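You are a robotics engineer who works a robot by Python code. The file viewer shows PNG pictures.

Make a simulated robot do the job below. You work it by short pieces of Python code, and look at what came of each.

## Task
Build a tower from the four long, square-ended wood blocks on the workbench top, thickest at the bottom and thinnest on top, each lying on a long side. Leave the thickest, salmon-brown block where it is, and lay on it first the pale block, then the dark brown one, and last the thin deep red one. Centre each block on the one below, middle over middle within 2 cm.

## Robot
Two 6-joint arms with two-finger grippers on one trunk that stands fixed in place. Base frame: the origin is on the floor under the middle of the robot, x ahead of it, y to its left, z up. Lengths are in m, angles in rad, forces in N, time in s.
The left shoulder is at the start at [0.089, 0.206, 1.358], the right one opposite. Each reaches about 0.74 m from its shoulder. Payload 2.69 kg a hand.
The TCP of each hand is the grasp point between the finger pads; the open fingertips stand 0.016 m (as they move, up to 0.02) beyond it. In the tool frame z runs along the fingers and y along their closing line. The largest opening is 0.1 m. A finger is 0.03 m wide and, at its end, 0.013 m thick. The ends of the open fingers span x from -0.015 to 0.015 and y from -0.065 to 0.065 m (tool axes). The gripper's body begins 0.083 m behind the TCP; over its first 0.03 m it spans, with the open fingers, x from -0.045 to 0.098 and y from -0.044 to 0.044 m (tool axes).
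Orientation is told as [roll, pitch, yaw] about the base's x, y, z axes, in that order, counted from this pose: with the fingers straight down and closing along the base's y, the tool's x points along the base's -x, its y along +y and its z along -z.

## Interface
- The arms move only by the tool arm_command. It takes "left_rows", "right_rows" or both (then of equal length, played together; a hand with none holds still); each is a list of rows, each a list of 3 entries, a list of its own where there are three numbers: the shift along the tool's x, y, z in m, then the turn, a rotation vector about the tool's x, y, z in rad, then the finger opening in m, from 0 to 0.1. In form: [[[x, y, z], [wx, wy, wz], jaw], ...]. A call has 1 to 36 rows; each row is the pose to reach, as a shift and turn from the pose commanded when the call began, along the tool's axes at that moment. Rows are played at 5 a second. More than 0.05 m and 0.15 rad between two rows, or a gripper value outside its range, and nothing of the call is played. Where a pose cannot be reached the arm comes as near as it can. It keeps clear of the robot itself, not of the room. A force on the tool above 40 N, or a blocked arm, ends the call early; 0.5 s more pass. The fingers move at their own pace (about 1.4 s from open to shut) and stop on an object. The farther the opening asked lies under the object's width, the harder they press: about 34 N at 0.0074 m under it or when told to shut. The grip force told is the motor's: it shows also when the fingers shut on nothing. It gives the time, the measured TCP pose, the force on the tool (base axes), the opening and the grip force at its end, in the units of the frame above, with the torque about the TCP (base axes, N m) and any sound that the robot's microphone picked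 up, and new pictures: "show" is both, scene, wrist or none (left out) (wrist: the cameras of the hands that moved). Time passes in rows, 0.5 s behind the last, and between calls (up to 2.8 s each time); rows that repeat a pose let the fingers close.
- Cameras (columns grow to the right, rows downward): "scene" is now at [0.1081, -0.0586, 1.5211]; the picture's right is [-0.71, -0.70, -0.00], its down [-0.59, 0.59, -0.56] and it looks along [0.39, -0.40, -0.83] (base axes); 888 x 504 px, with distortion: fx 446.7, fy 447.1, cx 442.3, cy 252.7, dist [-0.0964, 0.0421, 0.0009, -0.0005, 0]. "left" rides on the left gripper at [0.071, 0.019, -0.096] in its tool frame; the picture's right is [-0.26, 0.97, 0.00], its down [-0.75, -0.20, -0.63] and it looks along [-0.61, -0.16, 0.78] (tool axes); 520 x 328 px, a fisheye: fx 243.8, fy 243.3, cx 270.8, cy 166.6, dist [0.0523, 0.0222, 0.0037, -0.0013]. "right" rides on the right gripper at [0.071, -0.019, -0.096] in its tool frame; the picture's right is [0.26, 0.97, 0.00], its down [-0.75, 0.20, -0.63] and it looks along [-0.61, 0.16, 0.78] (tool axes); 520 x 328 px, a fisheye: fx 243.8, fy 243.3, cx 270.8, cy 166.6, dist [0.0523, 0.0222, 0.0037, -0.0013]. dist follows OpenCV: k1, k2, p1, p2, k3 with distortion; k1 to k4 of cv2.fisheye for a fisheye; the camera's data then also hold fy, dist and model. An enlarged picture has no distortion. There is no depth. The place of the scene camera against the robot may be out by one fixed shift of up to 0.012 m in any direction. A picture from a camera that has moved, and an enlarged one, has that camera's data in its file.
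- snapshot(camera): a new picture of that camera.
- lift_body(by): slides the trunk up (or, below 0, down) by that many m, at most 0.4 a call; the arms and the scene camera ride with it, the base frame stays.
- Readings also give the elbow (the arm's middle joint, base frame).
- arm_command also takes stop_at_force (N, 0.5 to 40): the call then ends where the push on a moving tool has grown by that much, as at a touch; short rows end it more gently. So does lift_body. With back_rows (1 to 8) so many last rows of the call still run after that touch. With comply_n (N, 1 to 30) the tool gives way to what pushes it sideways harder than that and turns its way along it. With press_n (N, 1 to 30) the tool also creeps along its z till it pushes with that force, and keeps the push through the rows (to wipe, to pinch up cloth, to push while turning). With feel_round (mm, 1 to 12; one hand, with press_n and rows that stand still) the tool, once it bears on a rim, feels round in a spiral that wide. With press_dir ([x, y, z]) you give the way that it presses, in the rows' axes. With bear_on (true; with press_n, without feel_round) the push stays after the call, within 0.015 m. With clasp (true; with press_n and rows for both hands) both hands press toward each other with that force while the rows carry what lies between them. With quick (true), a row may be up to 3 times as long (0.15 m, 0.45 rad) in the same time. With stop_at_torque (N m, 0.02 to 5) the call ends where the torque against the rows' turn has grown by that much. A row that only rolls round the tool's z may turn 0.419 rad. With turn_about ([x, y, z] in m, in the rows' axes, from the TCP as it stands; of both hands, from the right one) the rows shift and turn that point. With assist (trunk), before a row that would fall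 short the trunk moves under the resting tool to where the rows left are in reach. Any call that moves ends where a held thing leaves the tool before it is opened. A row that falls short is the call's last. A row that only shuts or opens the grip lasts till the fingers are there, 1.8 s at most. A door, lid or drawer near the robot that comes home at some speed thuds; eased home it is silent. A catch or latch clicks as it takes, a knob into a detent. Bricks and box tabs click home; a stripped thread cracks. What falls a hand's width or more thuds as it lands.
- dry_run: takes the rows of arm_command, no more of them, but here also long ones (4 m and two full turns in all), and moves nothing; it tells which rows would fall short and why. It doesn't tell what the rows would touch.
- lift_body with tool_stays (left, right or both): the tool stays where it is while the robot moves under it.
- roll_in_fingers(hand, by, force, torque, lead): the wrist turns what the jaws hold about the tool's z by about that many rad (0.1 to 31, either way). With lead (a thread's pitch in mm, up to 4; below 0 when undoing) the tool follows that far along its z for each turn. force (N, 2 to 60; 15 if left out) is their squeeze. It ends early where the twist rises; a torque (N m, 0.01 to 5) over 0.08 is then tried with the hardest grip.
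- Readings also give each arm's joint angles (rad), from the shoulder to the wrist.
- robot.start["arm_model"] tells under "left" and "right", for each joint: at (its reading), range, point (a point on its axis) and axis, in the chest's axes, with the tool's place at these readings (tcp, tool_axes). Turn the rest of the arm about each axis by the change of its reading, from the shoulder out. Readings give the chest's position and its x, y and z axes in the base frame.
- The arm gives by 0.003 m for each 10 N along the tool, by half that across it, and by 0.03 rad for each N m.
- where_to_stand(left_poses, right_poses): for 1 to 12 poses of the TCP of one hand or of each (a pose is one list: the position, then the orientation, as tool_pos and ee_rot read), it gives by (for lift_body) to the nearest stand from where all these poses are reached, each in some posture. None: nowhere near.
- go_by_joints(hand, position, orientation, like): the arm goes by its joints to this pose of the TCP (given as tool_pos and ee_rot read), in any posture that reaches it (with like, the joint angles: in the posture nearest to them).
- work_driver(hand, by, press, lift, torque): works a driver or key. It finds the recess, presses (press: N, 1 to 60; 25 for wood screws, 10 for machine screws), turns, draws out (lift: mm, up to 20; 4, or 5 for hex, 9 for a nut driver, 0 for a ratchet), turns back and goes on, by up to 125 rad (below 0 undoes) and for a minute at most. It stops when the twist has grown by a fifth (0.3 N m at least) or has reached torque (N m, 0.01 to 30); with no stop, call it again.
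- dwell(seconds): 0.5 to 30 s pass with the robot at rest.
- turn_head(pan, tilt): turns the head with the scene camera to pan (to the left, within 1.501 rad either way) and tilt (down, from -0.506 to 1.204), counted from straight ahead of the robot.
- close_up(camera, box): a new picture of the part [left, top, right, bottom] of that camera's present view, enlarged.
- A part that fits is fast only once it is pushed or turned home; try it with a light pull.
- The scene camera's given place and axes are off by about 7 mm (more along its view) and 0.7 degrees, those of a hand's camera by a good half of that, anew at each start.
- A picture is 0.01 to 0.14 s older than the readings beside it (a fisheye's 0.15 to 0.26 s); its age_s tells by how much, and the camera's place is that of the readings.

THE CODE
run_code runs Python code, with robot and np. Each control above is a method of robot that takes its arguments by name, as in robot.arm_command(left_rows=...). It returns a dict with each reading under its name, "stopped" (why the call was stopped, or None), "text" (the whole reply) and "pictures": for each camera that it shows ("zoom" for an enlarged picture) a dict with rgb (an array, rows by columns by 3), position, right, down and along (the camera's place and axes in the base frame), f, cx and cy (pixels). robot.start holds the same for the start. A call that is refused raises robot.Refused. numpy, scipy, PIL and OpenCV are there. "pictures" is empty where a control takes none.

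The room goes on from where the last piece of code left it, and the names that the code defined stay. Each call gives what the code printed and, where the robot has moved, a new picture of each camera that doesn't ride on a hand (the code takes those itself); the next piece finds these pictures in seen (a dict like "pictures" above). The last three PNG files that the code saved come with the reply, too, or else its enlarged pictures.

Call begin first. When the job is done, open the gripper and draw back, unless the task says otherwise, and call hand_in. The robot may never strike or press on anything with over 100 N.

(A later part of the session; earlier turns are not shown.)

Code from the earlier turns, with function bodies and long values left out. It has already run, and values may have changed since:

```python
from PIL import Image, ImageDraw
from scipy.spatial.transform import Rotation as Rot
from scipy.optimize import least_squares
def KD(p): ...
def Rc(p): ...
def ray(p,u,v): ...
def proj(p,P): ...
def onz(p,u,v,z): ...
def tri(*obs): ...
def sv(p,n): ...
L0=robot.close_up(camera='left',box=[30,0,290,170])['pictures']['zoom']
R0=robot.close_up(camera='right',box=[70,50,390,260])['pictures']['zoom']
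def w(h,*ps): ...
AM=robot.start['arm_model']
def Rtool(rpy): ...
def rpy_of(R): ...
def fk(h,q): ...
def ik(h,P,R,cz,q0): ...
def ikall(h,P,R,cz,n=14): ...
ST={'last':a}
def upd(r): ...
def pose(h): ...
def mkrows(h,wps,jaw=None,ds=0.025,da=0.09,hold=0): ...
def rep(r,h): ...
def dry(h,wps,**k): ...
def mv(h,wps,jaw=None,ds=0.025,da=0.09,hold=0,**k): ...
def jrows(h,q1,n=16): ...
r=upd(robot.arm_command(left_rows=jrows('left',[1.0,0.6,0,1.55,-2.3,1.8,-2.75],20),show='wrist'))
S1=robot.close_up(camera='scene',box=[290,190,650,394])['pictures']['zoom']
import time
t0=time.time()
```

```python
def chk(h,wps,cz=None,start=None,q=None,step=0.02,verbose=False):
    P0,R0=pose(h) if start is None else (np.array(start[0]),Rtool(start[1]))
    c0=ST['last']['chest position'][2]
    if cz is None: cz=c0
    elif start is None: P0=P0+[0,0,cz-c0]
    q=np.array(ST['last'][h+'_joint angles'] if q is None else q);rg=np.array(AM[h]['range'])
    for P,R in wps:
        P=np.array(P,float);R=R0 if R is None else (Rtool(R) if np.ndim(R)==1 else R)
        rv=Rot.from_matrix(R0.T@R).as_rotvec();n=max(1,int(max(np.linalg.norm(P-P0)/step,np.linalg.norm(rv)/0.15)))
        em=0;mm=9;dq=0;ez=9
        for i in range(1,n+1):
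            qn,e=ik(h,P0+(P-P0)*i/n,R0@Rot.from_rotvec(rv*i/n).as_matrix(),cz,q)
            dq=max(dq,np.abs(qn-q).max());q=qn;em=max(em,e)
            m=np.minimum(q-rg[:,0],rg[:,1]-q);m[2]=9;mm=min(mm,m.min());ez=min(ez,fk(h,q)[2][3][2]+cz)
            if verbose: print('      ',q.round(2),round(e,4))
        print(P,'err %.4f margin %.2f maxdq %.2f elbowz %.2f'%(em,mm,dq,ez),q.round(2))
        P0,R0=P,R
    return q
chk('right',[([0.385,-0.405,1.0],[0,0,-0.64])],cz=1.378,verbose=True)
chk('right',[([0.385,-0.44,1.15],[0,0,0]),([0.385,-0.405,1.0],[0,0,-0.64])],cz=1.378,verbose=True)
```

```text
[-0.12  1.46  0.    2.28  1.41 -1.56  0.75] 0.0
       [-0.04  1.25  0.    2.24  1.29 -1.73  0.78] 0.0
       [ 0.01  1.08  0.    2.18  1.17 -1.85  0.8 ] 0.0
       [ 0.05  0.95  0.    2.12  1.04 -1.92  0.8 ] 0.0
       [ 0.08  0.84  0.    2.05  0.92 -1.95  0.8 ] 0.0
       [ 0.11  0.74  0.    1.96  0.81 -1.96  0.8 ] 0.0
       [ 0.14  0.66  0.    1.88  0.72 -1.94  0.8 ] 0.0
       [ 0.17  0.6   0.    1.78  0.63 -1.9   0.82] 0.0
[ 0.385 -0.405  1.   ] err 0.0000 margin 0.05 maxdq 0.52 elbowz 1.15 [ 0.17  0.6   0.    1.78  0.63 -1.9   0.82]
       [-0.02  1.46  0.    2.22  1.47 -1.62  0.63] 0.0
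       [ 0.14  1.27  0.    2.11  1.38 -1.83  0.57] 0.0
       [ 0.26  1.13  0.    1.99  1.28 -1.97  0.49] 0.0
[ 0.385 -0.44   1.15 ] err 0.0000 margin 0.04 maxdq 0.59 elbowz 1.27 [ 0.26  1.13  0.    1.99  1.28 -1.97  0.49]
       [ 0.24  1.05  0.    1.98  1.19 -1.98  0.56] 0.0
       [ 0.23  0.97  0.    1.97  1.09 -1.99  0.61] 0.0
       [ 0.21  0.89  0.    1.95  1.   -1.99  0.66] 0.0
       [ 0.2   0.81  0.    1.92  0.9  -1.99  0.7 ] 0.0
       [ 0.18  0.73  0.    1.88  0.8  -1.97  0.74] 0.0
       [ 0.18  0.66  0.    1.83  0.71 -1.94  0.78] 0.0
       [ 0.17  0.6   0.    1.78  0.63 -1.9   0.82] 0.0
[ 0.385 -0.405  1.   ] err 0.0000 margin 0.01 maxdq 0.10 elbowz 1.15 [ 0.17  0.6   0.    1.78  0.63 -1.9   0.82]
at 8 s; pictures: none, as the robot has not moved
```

```python
r=upd(robot.lift_body(by=0.04));rep(r,'right')
wp=[([0.37,-0.47,1.13],[0,0,-0.1]),([0.388,-0.42,1.0],[0,0,-0.64])]
chk('right',wp);dry('right',wp,ds=0.012)
```

```text
t 8.9 stopped None | pos [0.3082, -0.4217, 1.1495] rot [-0.001, 0.002, 0.0] F [1.0, 0.3, 0.0] T [0.03, -0.01, 0.03] w 0.1 gf 0.2 
   q [-0.38, 1.95, 0.0, 2.299, 1.614, -1.04, 0.672] elbow [0.0951, -0.4841, 1.4736] chest [0.0001, 0.0005, 1.376]
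[ 0.37 -0.47  1.13] err 0.0000 margin 0.18 maxdq 0.44 elbowz 1.28 [ 0.15  1.22  0.    1.93  1.29 -1.83  0.5 ]
[ 0.388 -0.42   1.   ] err 0.0000 margin 0.09 maxdq 0.09 elbowz 1.16 [ 0.18  0.64  0.    1.74  0.67 -1.87  0.8 ]
24 every row is in reach
at 9 s; pictures: scene
```

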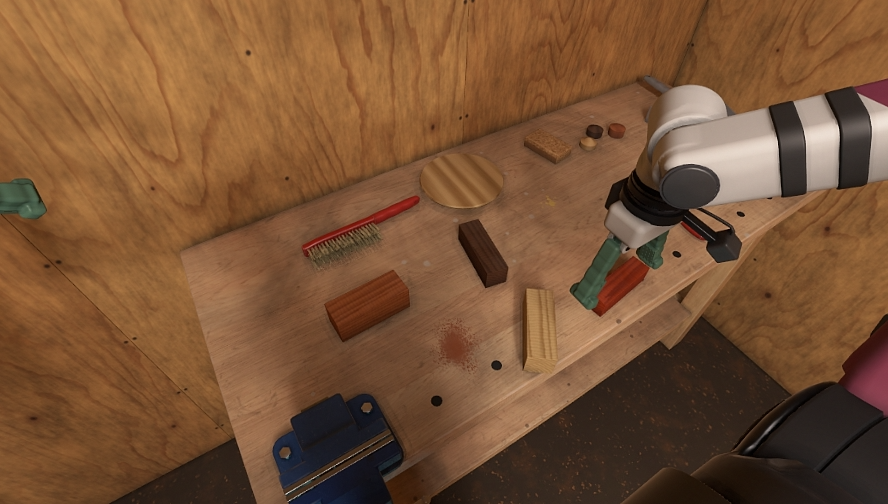

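```python
r=mv('right',wp,ds=0.012,hold=2)
R1=robot.snapshot(camera='right')['pictures']['right'];
def big(p,n,s=2): Image.fromarray(p['rgb']).resize((p['rgb'].shape[1]*s,p['rgb'].shape[0]*s),Image.LANCZOS).save(n)
big(R1,'r.png')
```

```text
t 14.2 stopped None | pos [0.3878, -0.4205, 1.0022] rot [0.003, -0.004, -0.643] F [0.2, 0.2, -0.5] T [0.01, 0.04, -0.01] w 0.1 gf 0.1 
   q [0.175, 0.648, 0.0, 1.735, 0.677, -1.862, 0.799] elbow [0.1443, -0.3829, 1.159] chest [0.0001, -0.0007, 1.3779]
    ["right joints allow a turn about the tool's z of: [2.094, -3.665]"]
at 14 s; pictures: scene, r.png
```

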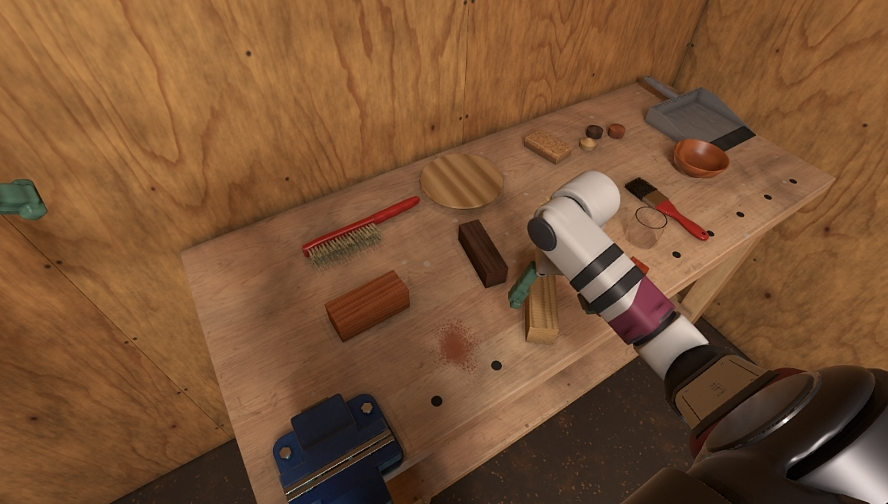

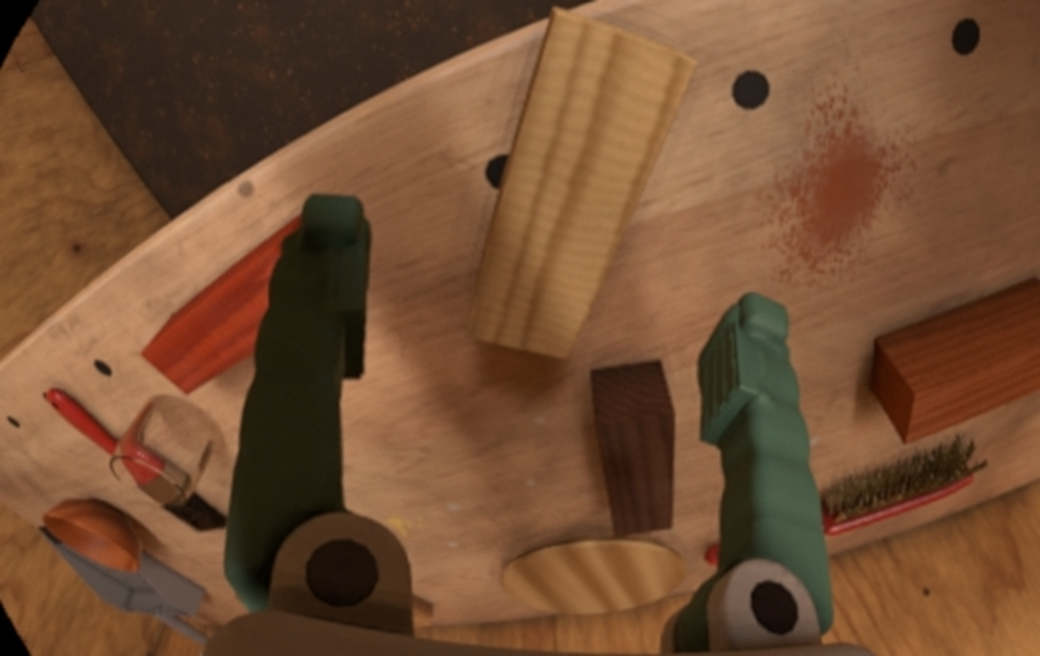

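```python
def h2(u,v): return (u/2-.25,v/2-.25)
pc=[h2(555,7),h2(697,62),h2(566,359),h2(470,336)]
for z in (0.918,0.923,0.928):
    Q=np.array([onz(R1,u,v,z) for u,v in pc]);print(z,Q.mean(0),[round(np.linalg.norm(Q[i]-Q[(i+1)%4]),4) for i in range(4)],np.arctan2(*((Q[2]+Q[3]-Q[0]-Q[1])[[1,0]])))
print(tri((R1,*h2(750,89)),(R0,413,221),(L0,247.5,181.5)),tri((R1,*h2(965,36)),(R0,503,244),(L0,345,143.5)))
print(tri((R1,*h2(750,89)),(R0,413,221)),tri((R1,*h2(965,36)),(R0,503,244)))
for (u,v),o in zip(pc,[(374,153),(405,208),(296,276),(266,248)]): print(tri((R1,u,v),(R0,*o)))
def corners(b):
    x,y,z0,yaw,L,W=b;c,s=np.cos(yaw),np.sin(yaw)
    return np.array([[x+c*i*L/2-s*j*W/2,y+s*i*L/2+c*j*W/2,z0+k*W] for k in(0,1) for i,j in((-1,-1),(-1,1),(1,1),(1,-1))])
ED=[(0,1),(1,2),(2,3),(3,0),(4,5),(5,6),(6,7),(7,4),(0,4),(1,5),(2,6),(3,7)]
def over(p,boxes,n,s=2):
    im=Image.fromarray(p['rgb']).resize((p['rgb'].shape[1]*s,p['rgb'].shape[0]*s),Image.LANCZOS);d=ImageDraw.Draw(im)
    for b in boxes:
        C=corners(b) if np.ndim(b)==1 else b
        for i,j in ED:
            uv=(proj(p,np.linspace(C[i],C[j],10))+.5)*s-.5;d.line([tuple(x) for x in uv],fill=(0,255,255),width=1)
    im.save(n)
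def fitbox(obs,b0,free):
    b0=np.array(b0,float)
    idx=[]
    for p,u,v in obs: idx.append(int(np.argmin(np.linalg.norm(proj(p,corners(b0))-[u,v],axis=1))))
    def f(x):
        b=b0.copy();b[free]=x;C=corners(b);res=[]
        for (p,u,v),i in zip(obs,idx):
            o,d=ray(p,u,v);w_=C[i]-o;res+=list(w_-d*(w_@d))
        return res
    s=least_squares(f,b0[free]);b=b0.copy();b[free]=s.x
    print('fit',b,'idx',idx,'rms %.4f'%np.sqrt(np.mean(np.square(s.fun))*3));return b
sal=fitbox([(S1,*p) for p in [(78,248),(252,162),(291,209),(293,254),(124,343)]],[0.59,-0.176,0.875,-1.54,0.137,0.055],[0,1,3,4,5])
dark=fitbox([(S1,*p) for p in [(414,54),(465,41),(539,158),(534,195),(481,210),(485,174),(413,91)]],[0.59,-0.427,0.875,-0.18,0.137,0.043],[0,1,3,4,5])
pale=fitbox([(S1,*p) for p in [(584,209),(654,213),(667,386),(588,379),(577,413),(653,422)]],[0.393,-0.411,0.875,-0.64,0.137,0.048],[0,1,3,4,5])
```

```text
0.918 [ 0.4013 -0.4175  0.918 ] [np.float64(0.0529), np.float64(0.1462), np.float64(0.0485), np.float64(0.1467)] -0.664935772833332
0.923 [ 0.399  -0.4169  0.923 ] [np.float64(0.0514), np.float64(0.1421), np.float64(0.0471), np.float64(0.1426)] -0.664935772833332
0.928 [ 0.3967 -0.4162  0.928 ] [np.float64(0.0499), np.float64(0.138), np.float64(0.0458), np.float64(0.1385)] -0.6649357728333318
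(array([ 0.3875, -0.3187,  0.8765]), [0.003, 0.0015, 0.0023]) (array([ 0.3883, -0.1981,  0.8756]), [0.0028, 0.001, 0.0028])
(array([ 0.3896, -0.3182,  0.8738]), [0.0021, 0.0021]) (array([ 0.3956, -0.1862,  0.8603]), [0.0005, 0.0005])
(array([ 0.3261, -0.3897,  0.8856]), [0.003, 0.003])
(array([ 0.3594, -0.349 ,  0.9176]), [0.0033, 0.0033])
(array([ 0.4501, -0.4366,  0.9448]), [0.0008, 0.0008])
(array([ 0.4296, -0.4723,  0.936 ]), [0.0011, 0.0011])
fit [ 0.5911 -0.1751  0.875  -1.5248  0.1395  0.0535] idx [5, 6, 7, 3, 0] rms 0.0006
fit [ 0.5917 -0.4245  0.875  -0.1849  0.1391  0.0447] idx [6, 7, 4, 0, 1, 5, 2] rms 0.0007
fit [ 0.3909 -0.4062  0.875  -0.6577  0.1385  0.0494] idx [6, 7, 4, 5, 1, 0] rms 0.0008
at 14 s; pictures: none, as the robot has not moved
```

```python
wp=[([0.5,-0.40,1.03],[0,0,-0.9]),([0.56,-0.28,1.04],[0,0,-1.3]),([0.585,-0.18,1.05],[0,0,-1.53])]
chk('right',wp);dry('right',wp)
```

```text
[ 0.5  -0.4   1.03] err 0.0000 margin 0.11 maxdq 0.14 elbowz 1.16 [ 0.62  0.51  0.    1.21  0.49 -1.84  0.91]
[ 0.56 -0.28  1.04] err 0.0000 margin 0.15 maxdq 0.09 elbowz 1.20 [ 0.86  0.23  0.    0.96  0.26 -1.79  1.41]
[ 0.585 -0.18   1.05 ] err 0.0000 margin 0.22 maxdq 0.08 elbowz 1.22 [ 1.04  0.05  0.    0.7   0.17 -1.69  1.77]
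19 every row is in reach
at 14 s; pictures: scene
```

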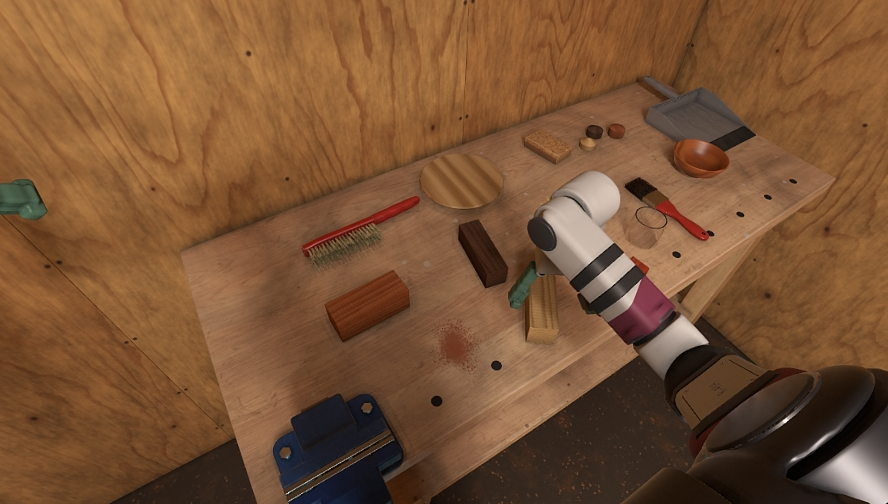

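```python
def snap(): 
    robot.dwell(seconds=0.5); return robot.snapshot(camera='right')['pictures']['right']
r=mv('right',wp[:1],hold=1);R2=snap();big(R2,'r2.png')
r=mv('right',wp[1:],hold=1);R3=snap();big(R3,'r3.png')
```

```text
t 16.0 stopped None | pos [0.501, -0.4018, 1.0303] rot [-0.002, 0.002, -0.894] F [0.0, 0.2, 0.2] T [-0.01, -0.02, 0.0] w 0.1 gf 0.2 
   q [0.621, 0.511, 0.0, 1.194, 0.487, -1.838, 0.895] elbow [0.267, -0.3346, 1.1954] chest [-0.0002, -0.0008, 1.3779]
    ["right joints allow a turn about the tool's z of: [2.094, -3.84]"]
t 19.7 stopped None | pos [0.5854, -0.1786, 1.0493] rot [0.002, -0.006, -1.532] F [0.9, -0.1, 1.1] T [0.02, -0.01, 0.03] w 0.1 gf 0.0 
   q [1.037, 0.044, 0.0, 0.707, 0.159, -1.689, 1.775] elbow [0.3395, -0.1744, 1.2546] chest [0.0002, -0.0009, 1.3779]
    ["right joints allow a turn about the tool's z of: [1.222, -4.712]"]
at 20 s; pictures: scene, r2.png, r3.png
```

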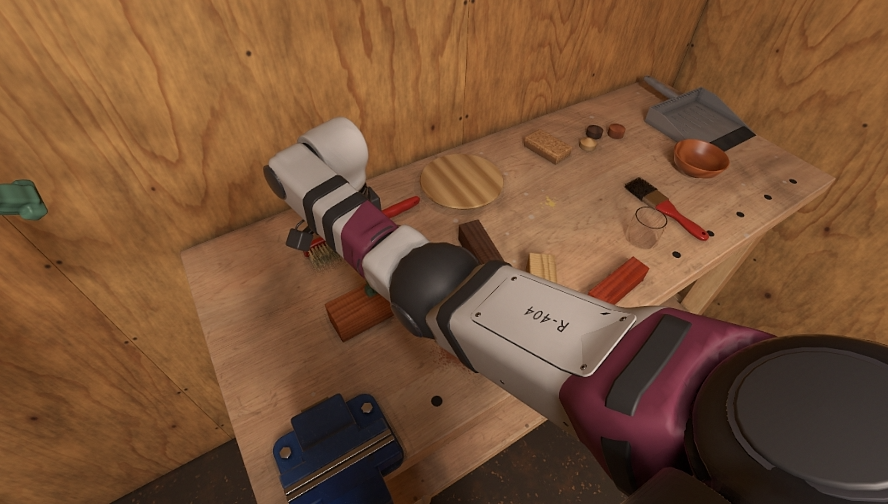

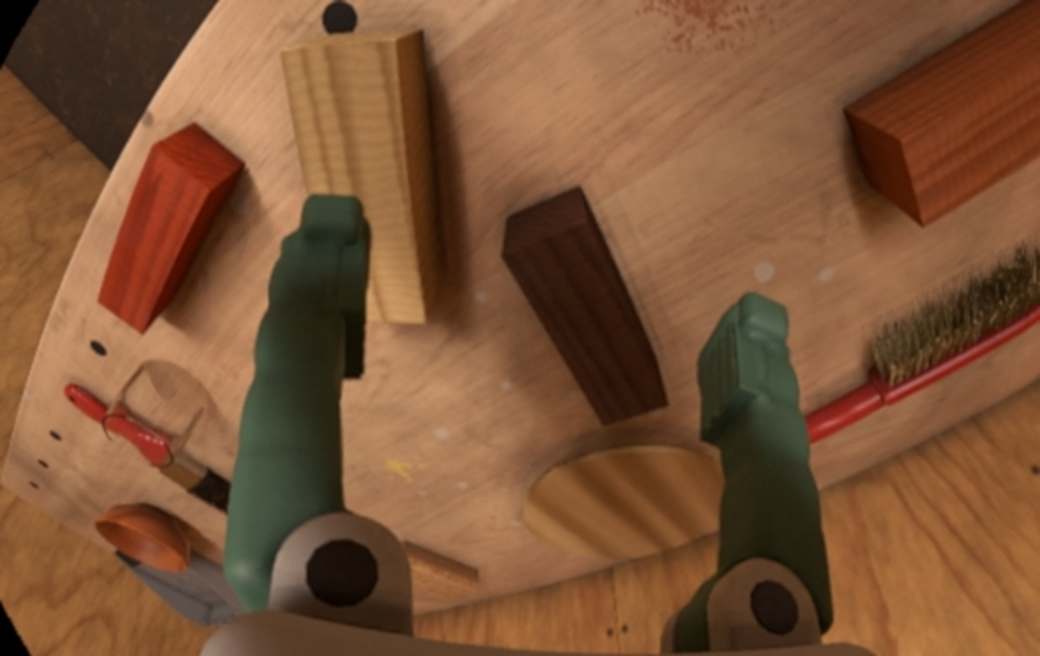

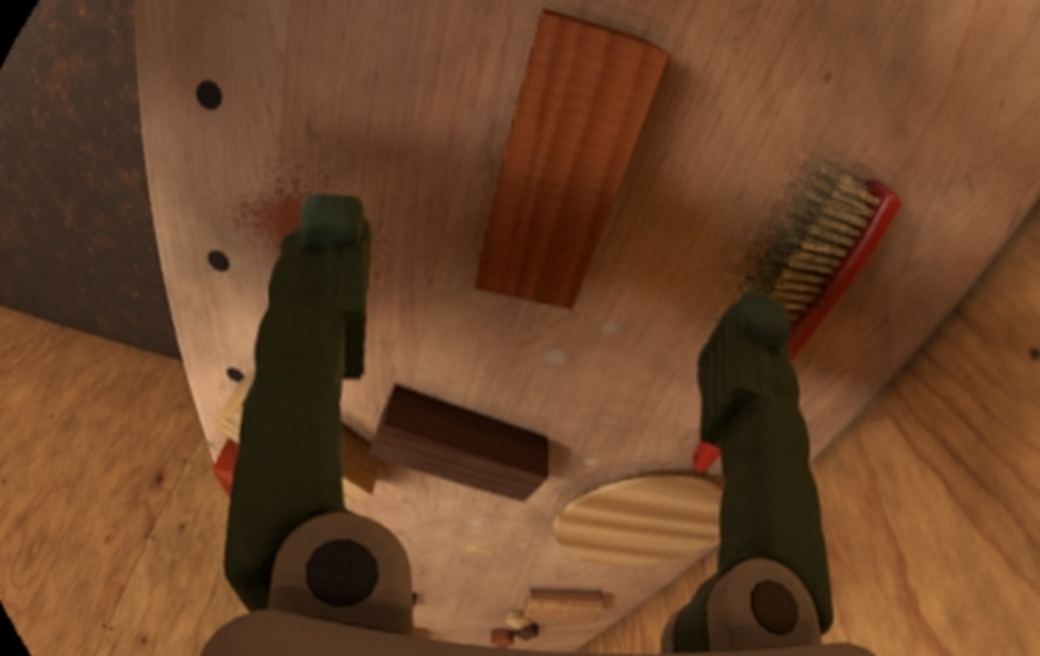

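```python
print([onz(R0,u,v,0.912) for u,v in [(37,138),(215,149),(218,188),(56,181)]])
print([onz(R2,*h2(u,v),0.912) for u,v in [(152,147),(98,301),(141,333),(210,186)]])
SZ=robot.close_up(camera='scene',box=[570,170,730,320])['pictures']['zoom'];sv(SZ,'z.png')
over(R2,[sal,dark,pale],'r2.png');over(R3,[sal,dark,pale],'r3.png')
```

```text
[array([ 0.3819, -0.682 ,  0.912 ]), array([ 0.351 , -0.5307,  0.912 ]), array([ 0.3877, -0.5275,  0.912 ]), array([ 0.4207, -0.6773,  0.912 ])]
[array([ 0.3629, -0.5481,  0.912 ]), array([ 0.3791, -0.6856,  0.912 ]), array([ 0.4165, -0.6819,  0.912 ]), array([ 0.4007, -0.5397,  0.912 ])]
at 20 s; pictures: z.png, r2.png, r3.png
```

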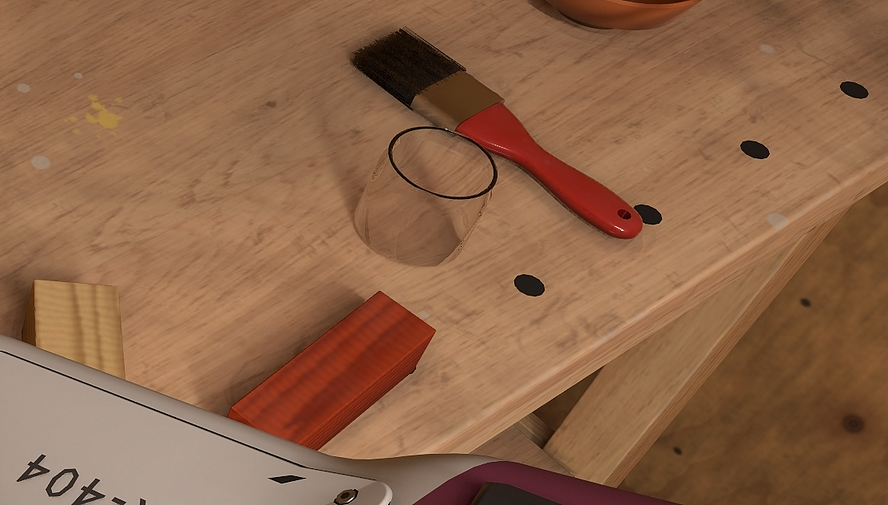

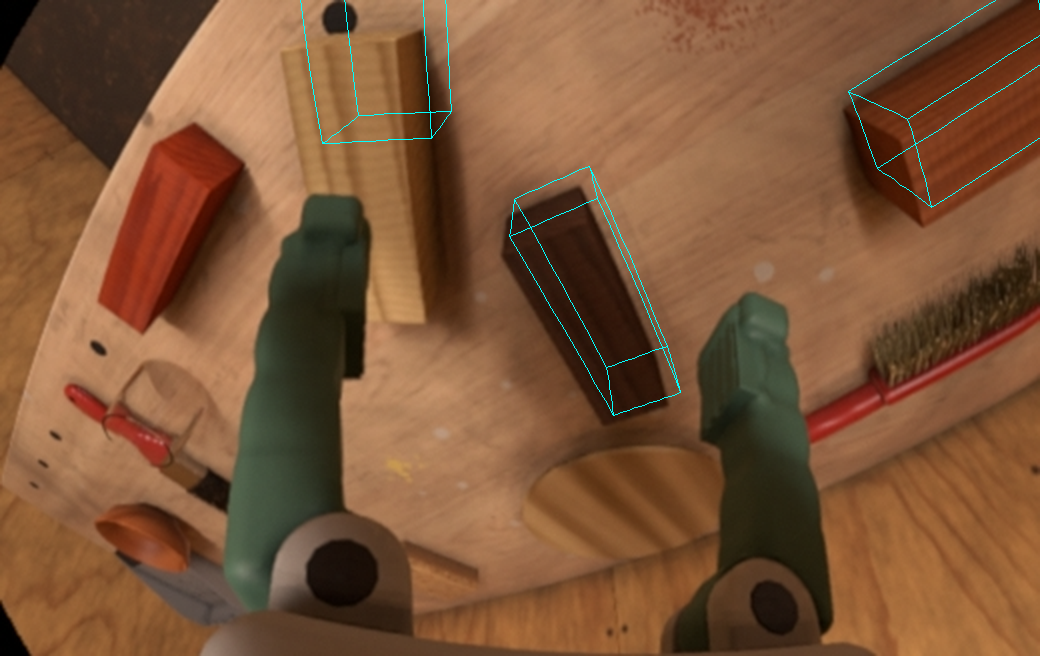

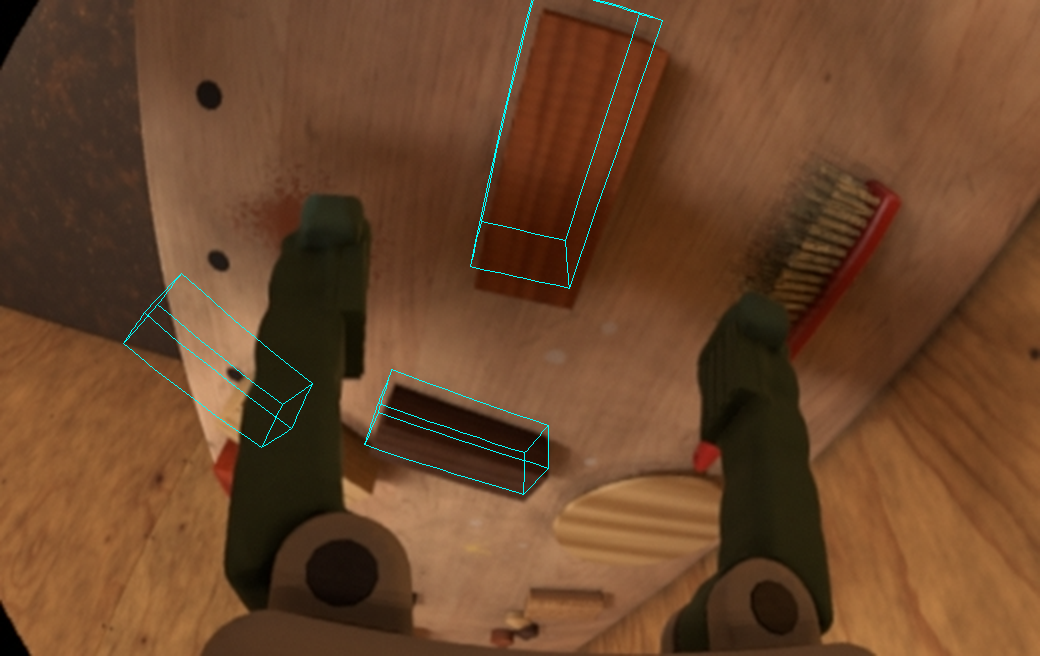

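```python
print('R2',[onz(R2,*h2(u,v),0.924) for u,v in [(281,49),(397,37),(425,323)]])
print('SZ',[onz(SZ,u,v,0.924) for u,v in [(35,280),(118,285)]])
Sx=seen['scene']
print('near end in the 14 s scene picture',[onz(Sx,u,v,0.924) for u,v in [(530,329),(558,329)]], 'in the 9 s one',[onz(Sx,u,v,0.924) for u,v in [(529,358),(557,359)]])
print(corners(pale)[4:])
print(ST['last']['text'])
r=mv('right',[([0.56,-0.28,1.05],[0,0,-1.2]),([0.47,-0.46,1.05],[0,0,-0.66])],hold=1);R4=snap();big(R4,'r4.png')
```

```text
R2 [array([ 0.3895, -0.4515,  0.924 ]), array([ 0.4202, -0.4118,  0.924 ]), array([ 0.5302, -0.5   ,  0.924 ])]
SZ [array([ 0.5245, -0.4884,  0.924 ]), array([ 0.4958, -0.5279,  0.924 ])]
near end in the 14 s scene picture [array([ 0.3902, -0.3813,  0.924 ]), array([ 0.365 , -0.4219,  0.924 ])] in the 9 s one [array([ 0.3483, -0.3459,  0.924 ]), array([ 0.3228, -0.3833,  0.924 ])]
[[ 0.321  -0.3835  0.9244]
 [ 0.3512 -0.3443  0.9244]
 [ 0.4608 -0.429   0.9244]
 [ 0.4306 -0.4681  0.9244]]
t: 19.7
left_tool_pos: [0.5764, 0.1718, 1.3111]
left_ee_rot: [-0.33, -0.614, 0.066]
left_contact_force: [0.3, 0.3, -0.3]
left_ft_torque: [-0.01, 0.01, 0.02]
left_grip_width: 0.0997
left_grip_force: 0.0
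left_joint angles: [1.002, 0.6, 0.0, 1.548, -2.299, 1.803, -2.752]
left_elbow: [0.3323, 0.3289, 1.2914]
right_tool_pos: [0.5854, -0.1786, 1.0493]
right_ee_rot: [0.002, -0.006, -1.532]
right_contact_force: [0.9, -0.1, 1.1]
right_ft_torque: [0.02, -0.01, 0.03]
right_grip_width: 0.1
right_grip_force: 0.0
right_joint angles: [1.037, 0.044, 0.0, 0.707, 0.159, -1.689, 1.775]
right_elbow: [0.3395, -0.1744, 1.2546]
right joints allow a turn about the tool's z of: [1.222, -4.712]
trunk travel left (down, up): [-0.937, 0.003]
chest position: [0.0002, -0.0009, 1.3779]
chest axes: [[1.0, 0.0, -0.0002], [0.0, 1.0, 0.0003], [0.0002, -0.0003, 1.0]]
head pan, tilt: [-0.548, 0.85]
t 23.9 stopped None | pos [0.4701, -0.4585, 1.0475] rot [0.007, 0.009, -0.663] F [0.1, -0.4, -1.0] T [0.02, 0.0, 0.02] w 0.1 gf 0.0 
   q [0.541, 0.691, 0.0, 1.271, 0.665, -1.857, 0.634] elbow [0.2386, -0.3783, 1.2089] chest [0.0, -0.0011, 1.3779]
    ["right joints allow a turn about the tool's z of: [2.269, -3.491]"]
at 24 s; pictures: scene, r4.png
```

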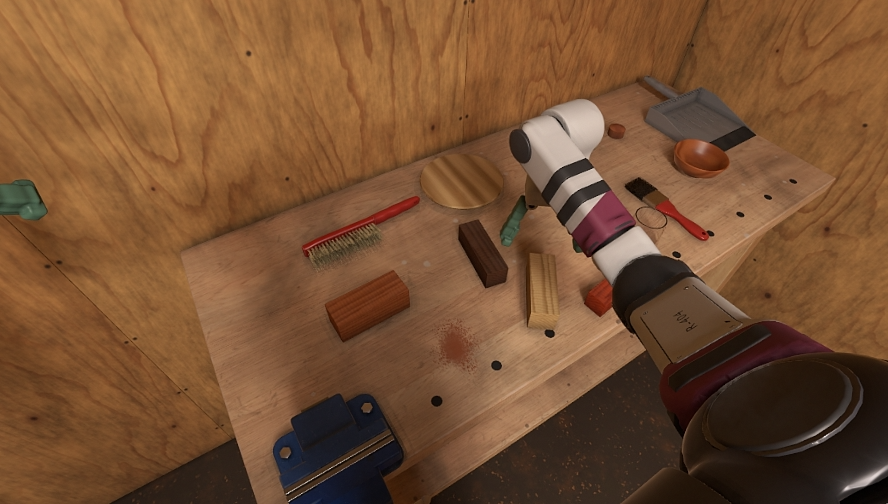

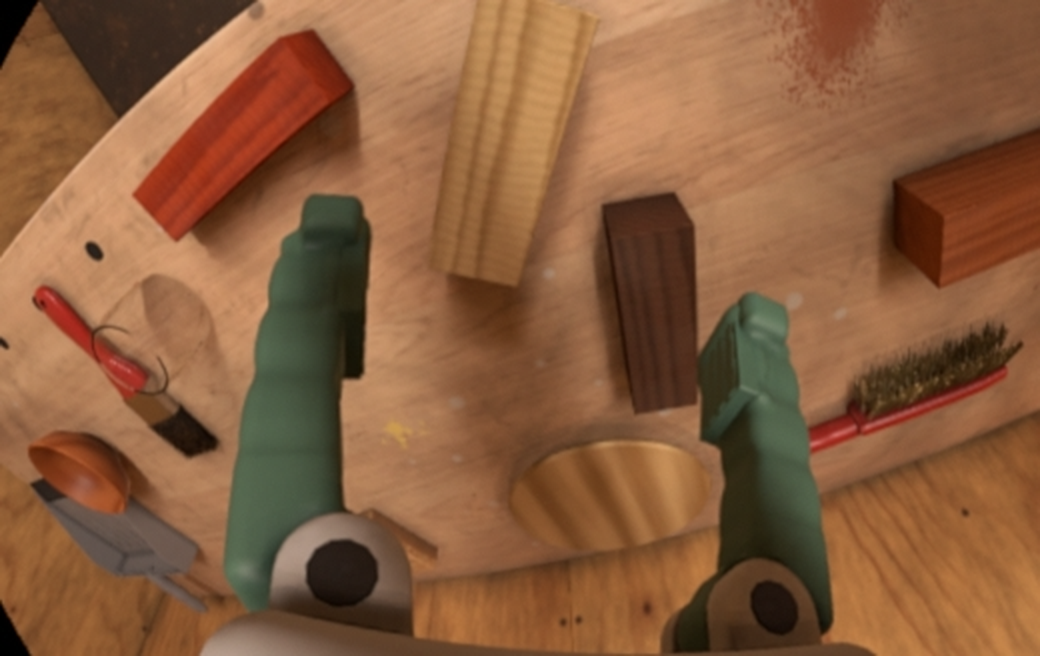

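```python
S2=robot.close_up(camera='scene',box=[310,190,650,383])['pictures']['zoom'];sv(S2,'z.png')
def corr(p,e):
    q=dict(p);R=Rc(p);R2_=R@Rot.from_rotvec(e[3:]).as_matrix()
    q['position']=np.array(p['position'])+R@e[:3];q['right'],q['down'],q['along']=R2_.T;return q
B0=dict(sal=[0.596,-0.186,0.875,-1.53,0.139,0.054],dark=[0.596,-0.435,0.875,-0.185,0.139,0.044],pale=[0.46,-0.476,0.875,-0.675,0.139,0.049],red=[0.39,-0.612,0.875,-1.44,0.139,0.039])
H=lambda L:[h2(*x) for x in L]
OB=[(R1,'r','dark',H([(591,369),(661,361),(671,528),(615,535)])),(R1,'r','sal',H([(876,340),(906,443)])),(R1,'r','red',H([(142,354),(187,393)])),
(R2,'r','pale',H([(281,49),(397,37),(422,29),(425,323)])),(R2,'r','dark',H([(505,217),(581,186),(502,257),(605,425),(667,404)])),(R2,'r','sal',H([(844,110),(922,226),(904,143)])),(R2,'r','red',H([(195,123),(245,164),(152,147),(98,301),(141,333)])),
(R3,'r','sal',H([(543,14),(667,53),(572,309),(475,288)])),(R3,'r','dark',H([(396,384),(548,438),(548,477),(525,501),(370,454)])),
(R4,'r','pale',H([(598,17),(517,287),(432,267)])),(R4,'r','dark',H([(602,204),(676,192),(694,222),(696,404),(635,413)])),(R4,'r','sal',H([(894,180),(942,214),(941,288),(894,246)])),(R4,'r','red',H([(313,29),(355,87),(279,37),(133,195),(176,241)])),
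(S1,'s','sal',[(78,248),(252,162),(291,209),(293,254),(124,343)]),(S1,'s','dark',[(414,54),(465,41),(539,158),(534,195),(481,210),(485,174),(413,91)]),
(SZ,'s','red',[(381,291),(436,330)]),(SZ,'s','pale',[(35,280),(118,285)])]
PT=dict(h1=[(R1,'r',h2(750,89)),(R3,'r',h2(218,260)),(R0,'r',(413,221)),(S1,'s',(510,401))],h2=[(R1,'r',h2(965,36)),(R3,'r',h2(208,95)),(R0,'r',(503,244)),(S1,'s',(359.5,490))],
 s1=[(R2,'r',h2(764,271)),(R3,'r',h2(555,357)),(R4,'r',h2(795,300)),(S1,'s',(335.5,150.5)),(R0,'r',(343,353))],s2=[(R2,'r',h2(826,274)),(R3,'r',h2(609,328)),(R4,'r',h2(840,314)),(S1,'s',(279,147))],
 h4=[(R2,'r',h2(98,348)),(R4,'r',h2(94,250)),(R1,'r',h2(102,367)),(SZ,'s',(529,285))])
def BA(OB,PT,B0,E0=None):
    names=list(B0);pn=list(PT);E0=E0 or {'r':np.zeros(6),'s':np.zeros(6)}
    ass=[]
    for p,c,n,uv in OB:
        pr=proj(corr(p,E0[c]),corners(B0[n]))
        for u,v in uv:
            ass.append((p,c,n,int(np.argmin(np.linalg.norm(pr-[u,v],axis=1))),Rc(p),Rc(p).T@ray(p,u,v)[1]))
    pa=[(p,c,n,Rc(p),Rc(p).T@ray(p,*uv)[1]) for n in pn for p,c,uv in PT[n]]
    x0=np.r_[0.875,np.zeros(12),np.concatenate([np.array(B0[n])[[0,1,3,4,5]] for n in names]),np.concatenate([onz(PT[n][0][0],*PT[n][0][2],0.875)[:2] for n in pn])]
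    def un(x):
        z=x[0];E={'r':x[1:7],'s':x[7:13]};B={n:np.r_[x[13+5*i:15+5*i],z,x[15+5*i:18+5*i]] for i,n in enumerate(names)};k=13+5*len(names)
        return z,E,B,{n:np.r_[x[k+2*i:k+2*i+2],z] for i,n in enumerate(pn)}
    def f(x):
        z,E,B,Pp=un(x);C={n:corners(B[n]) for n in names};res=[];dR={c:Rot.from_rotvec(E[c][3:]).as_matrix() for c in E}
        def one(p,c,R,d,X):
            w_=dR[c].T@(R.T@(X-p['position'])-E[c][:3]);w_/=np.linalg.norm(w_);return (w_-d)/(0.005 if c=='r' else 0.002)
        for p,c,n,i,R,d in ass: res.append(one(p,c,R,d,C[n][i]))
        for p,c,n,R,d in pa: res.append(one(p,c,R,d,Pp[n]))
        return np.r_[np.concatenate(res),E['r'][:3]/0.003,E['r'][3:]/0.006,E['s'][:3]/0.008,E['s'][3:]/0.01]
    s=least_squares(f,x0,loss='soft_l1');z,E,B,Pp=un(s.x)
    rr=np.linalg.norm(s.fun[:-12].reshape(-1,3),axis=1);print('z',z,'res',rr.round(1));print(E)
    for n in B: print(n,B[n])
    return z,E,B,Pp
z0,E,B,Pp=BA(OB,PT,B0);print(Pp)
over(corr(R4,E['r']),B.values(),'r4.png');over(corr(S2,E['s']),B.values(),'z.png',1)
```

```text
z 0.8790527700251352 res [1.  1.1 1.2 1.  0.9 0.4 0.4 0.4 0.4 0.7 0.4 0.4 0.9 0.7 0.8 0.6 0.7 0.8
 0.4 1.8 0.3 0.2 0.7 0.4 0.4 0.2 0.1 0.2 0.2 0.4 0.5 0.6 0.7 0.2 0.3 0.1
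 1.6 0.4 1.  1.4 0.1 0.7 0.9 1.5 1.2 0.4 0.4 0.2 0.5 0.2 0.2 0.4 0.4 1.
 0.2 0.2 0.8 0.5 0.1 0.9 0.4 0.7 0.5 0.1 0.1 0.4 0.7 1.4 0.4 1.1 0.5 1.3
 0.4 0.7 0.5 0.3 0.1 0.5 0.3 0.3 0.4 0.3 0.2 0.2 0.2 0.1 0.8 0.5]
{'r': array([-0.0027, -0.0009, -0.001 , -0.0036,  0.0011, -0.0033]), 's': array([ 0.0008, -0.0083,  0.0053, -0.0001,  0.0091,  0.0021])}
sal [ 0.594  -0.1862  0.8791 -1.5295  0.1382  0.0532]
dark [ 0.5938 -0.4359  0.8791 -0.1905  0.1379  0.0434]
pale [ 0.4579 -0.4756  0.8791 -0.6644  0.1386  0.0482]
red [ 0.3897 -0.6115  0.8791 -1.4554  0.138   0.0383]
{'h1': array([ 0.3867, -0.3225,  0.8791]), 'h2': array([ 0.3866, -0.2033,  0.8791]), 's1': array([ 0.6419, -0.336 ,  0.8791]), 's2': array([ 0.6696, -0.2992,  0.8791]), 'h4': array([ 0.3862, -0.7996,  0.8791])}
at 24 s; pictures: r4.png, z.png
```

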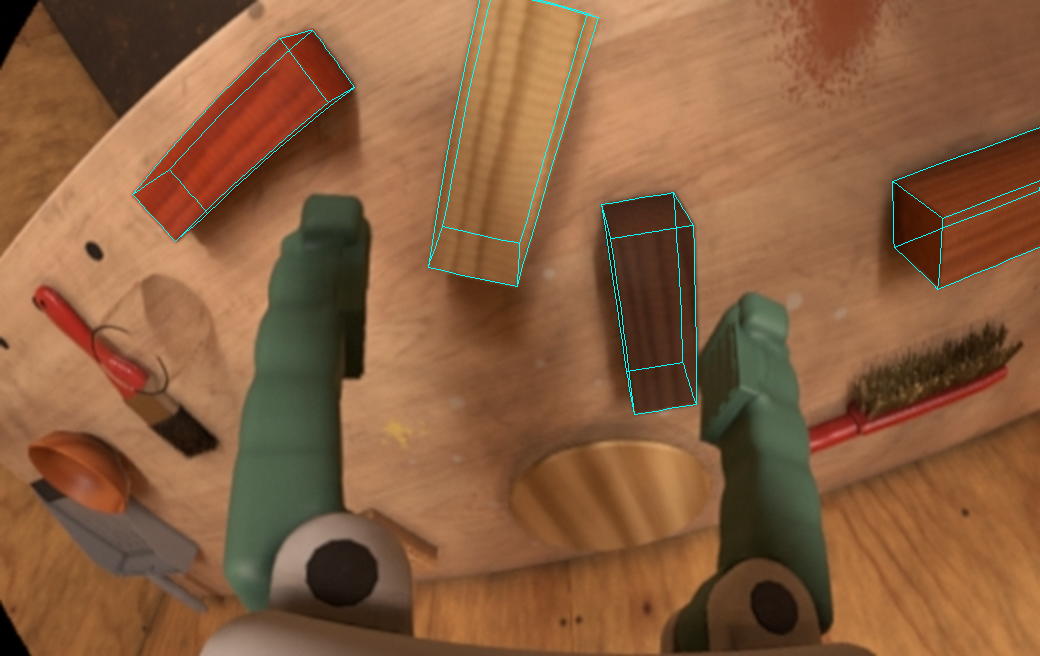

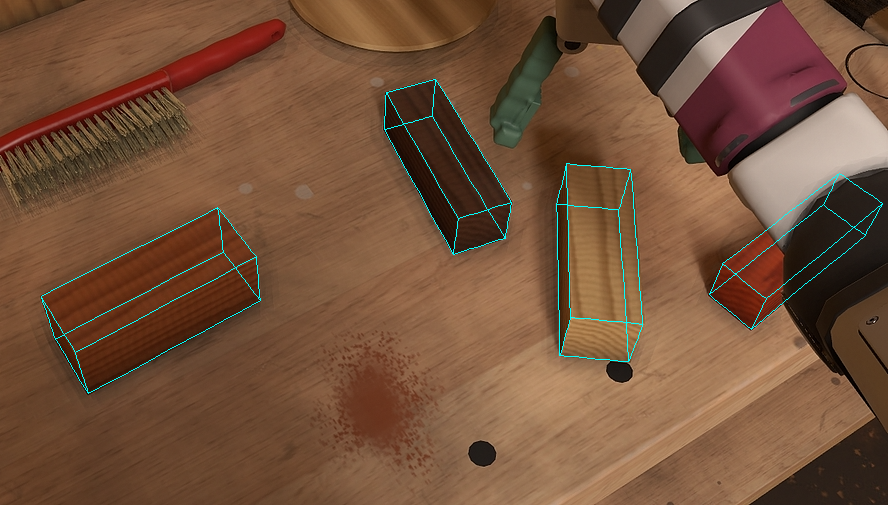

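```python
sal,dark,pale,red=[B[k] for k in('sal','dark','pale','red')]
px,py,pyaw=pale[0],pale[1],pale[3];sx,sy,syaw=sal[0],sal[1],sal[3]
for cz in(1.31,1.30):
  print(cz)
  chk('right',[([px,py,0.97],[0,0,pyaw]),([px,py,0.905],None),([px,py,0.995],None),([0.54,-0.37,0.995],[0,0,-1.05]),([0.575,-0.28,0.995],[0,0,-1.35]),([sx,sy,0.995],[0,0,syaw]),([sx,sy,0.955],None),([sx,sy,1.03],None)],cz=cz)
```

```text
1.31
[ 0.4579 -0.4756  0.97  ] err 0.0000 margin 0.19 maxdq 0.04 elbowz 1.14 [ 0.5   0.72  0.    1.27  0.68 -1.81  0.61]
[ 0.4579 -0.4756  0.905 ] err 0.0000 margin 0.26 maxdq 0.10 elbowz 1.13 [ 0.51  0.62  0.    1.02  0.58 -1.6   0.5 ]
[ 0.4579 -0.4756  0.995 ] err 0.0000 margin 0.13 maxdq 0.10 elbowz 1.13 [ 0.51  0.76  0.    1.33  0.73 -1.88  0.65]
[ 0.54  -0.37   0.995] err 0.0000 margin 0.10 maxdq 0.07 elbowz 1.14 [ 0.8   0.45  0.    1.05  0.42 -1.86  1.06]
[ 0.575 -0.28   0.995] err 0.0000 margin 0.15 maxdq 0.10 elbowz 1.16 [ 0.95  0.25  0.    0.87  0.28 -1.79  1.45]
[ 0.594  -0.1862  0.995 ] err 0.0000 margin 0.23 maxdq 0.10 elbowz 1.18 [ 1.1   0.07  0.    0.62  0.19 -1.67  1.75]
[ 0.594  -0.1862  0.955 ] err 0.0013 margin 0.21 maxdq 0.24 elbowz 1.21 [ 1.2   0.06  0.    0.25  0.21 -1.39  1.72]
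[ 0.594  -0.1862  1.03  ] err 0.0000 margin 0.20 maxdq 0.28 elbowz 1.20 [ 1.11  0.09  0.    0.75  0.21 -1.81  1.77]
1.3
[ 0.4579 -0.4756  0.97  ] err 0.0000 margin 0.16 maxdq 0.04 elbowz 1.13 [ 0.5   0.73  0.    1.29  0.7  -1.84  0.63]
[ 0.4579 -0.4756  0.905 ] err 0.0000 margin 0.23 maxdq 0.09 elbowz 1.12 [ 0.51  0.64  0.    1.07  0.59 -1.64  0.52]
[ 0.4579 -0.4756  0.995 ] err 0.0000 margin 0.10 maxdq 0.09 elbowz 1.12 [ 0.51  0.77  0.    1.36  0.75 -1.91  0.66]
[ 0.54  -0.37   0.995] err 0.0000 margin 0.07 maxdq 0.07 elbowz 1.14 [ 0.8   0.46  0.    1.07  0.43 -1.89  1.07]
[ 0.575 -0.28   0.995] err 0.0000 margin 0.12 maxdq 0.10 elbowz 1.15 [ 0.95  0.26  0.    0.9   0.28 -1.83  1.46]
[ 0.594  -0.1862  0.995 ] err 0.0000 margin 0.19 maxdq 0.09 elbowz 1.17 [ 1.1   0.08  0.    0.66  0.2  -1.71  1.76]
[ 0.594  -0.1862  0.955 ] err 0.0000 margin 0.35 maxdq 0.18 elbowz 1.20 [ 1.15  0.06  0.    0.38  0.2  -1.48  1.73]
[ 0.594  -0.1862  1.03  ] err 0.0000 margin 0.17 maxdq 0.21 elbowz 1.19 [ 1.12  0.09  0.    0.78  0.21 -1.84  1.78]
at 24 s; pictures: none, as the robot has not moved
```

```python
r=mv('right',[([px,py,1.06],[0,0,pyaw])],jaw=0.08,hold=2)
r=upd(robot.lift_body(by=-0.083));rep(r,'right')
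r=mv('right',[([px,py,0.965],[0,0,pyaw])],hold=2)
R5=snap();over(corr(R5,E['r']),B.values(),'r5.png')
```

```text
t 25.4 stopped None | pos [0.457, -0.476, 1.0595] rot [-0.004, -0.001, -0.664] F [0.7, -0.5, -0.1] T [0.02, 0.0, -0.01] w 0.0798 gf 0.1 
   q [0.501, 0.757, 0.0, 1.33, 0.724, -1.874, 0.644] elbow [0.2263, -0.3973, 1.2155] chest [0.0006, -0.0004, 1.3779]
    ["right joints allow a turn about the tool's z of: [2.269, -3.491]"]
t 27.0 stopped None | pos [0.4574, -0.4753, 0.9779] rot [-0.004, -0.001, -0.664] F [-0.6, 0.8, 0.1] T [-0.02, -0.02, 0.03] w 0.0798 gf 0.0 
   q [0.503, 0.752, 0.0, 1.321, 0.717, -1.868, 0.641] elbow [0.2264, -0.3973, 1.133] chest [-0.0, -0.0002, 1.2976]
t 27.7 stopped None | pos [0.4597, -0.4774, 0.9654] rot [-0.002, -0.004, -0.663] F [-0.2, 0.1, -0.3] T [0.02, -0.03, 0.04] w 0.0798 gf 0.0 
   q [0.506, 0.731, 0.0, 1.274, 0.691, -1.831, 0.613] elbow [0.2306, -0.3895, 1.1306] chest [0.0003, -0.0002, 1.2976]
    ["right joints allow a turn about the tool's z of: [2.269, -3.491]"]
at 28 s; pictures: scene, r5.png
```

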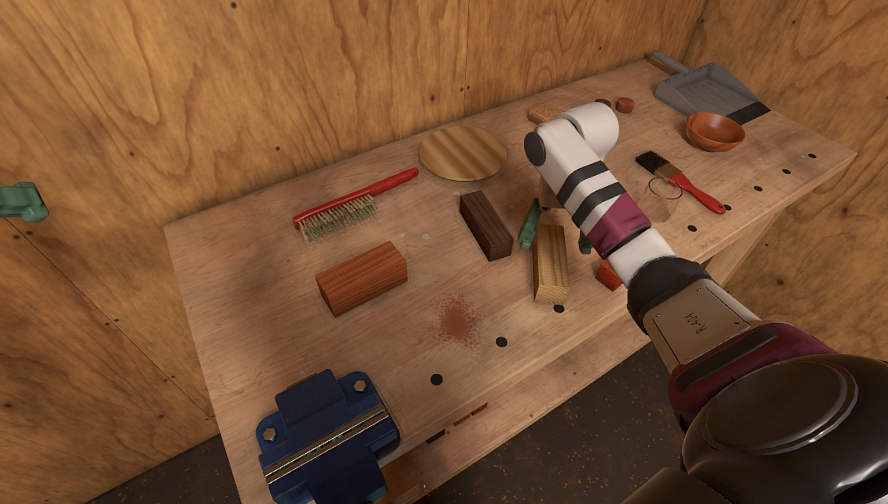

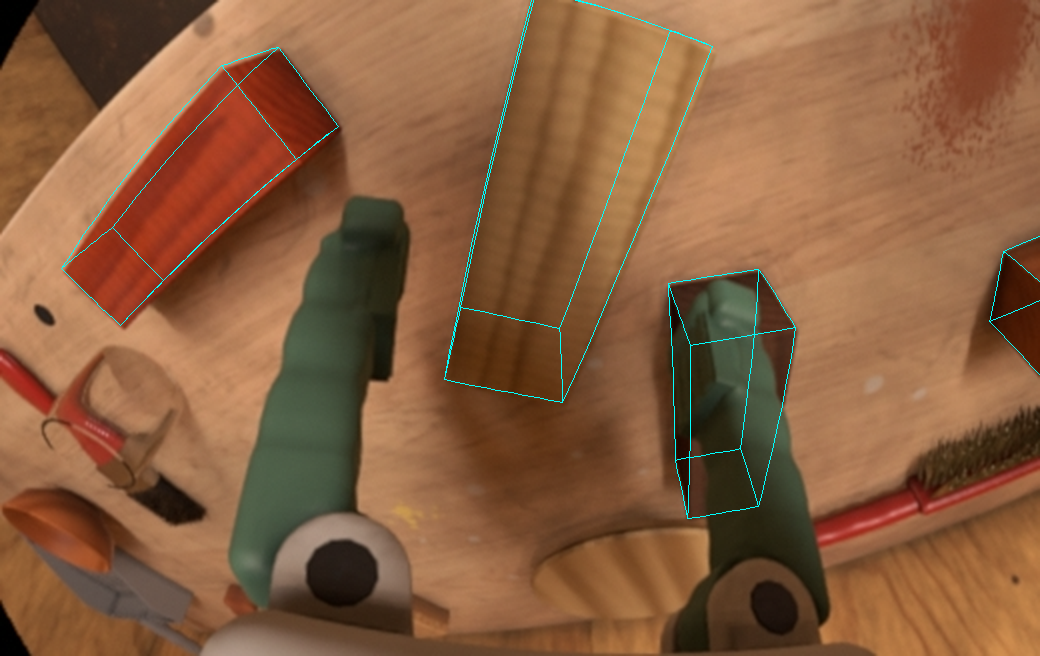

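```python
r=mv('right',[([px,py,0.906],[0,0,pyaw])],ds=0.01,hold=2,stop_at_force=8)
R6=snap();over(corr(R6,E['r']),B.values(),'r6.png')
```

```text
t 31.2 stopped None | pos [0.4564, -0.4741, 0.905] rot [-0.002, -0.004, -0.663] F [0.1, 0.4, 0.0] T [-0.03, 0.0, 0.03] w 0.0798 gf 0.1 
   q [0.492, 0.641, 0.0, 1.093, 0.593, -1.651, 0.527] elbow [0.2303, -0.3705, 1.1129] chest [0.0002, -0.0002, 1.2976]
    ["right joints allow a turn about the tool's z of: [2.443, -3.491]"]
at 32 s; pictures: scene, r6.png
```

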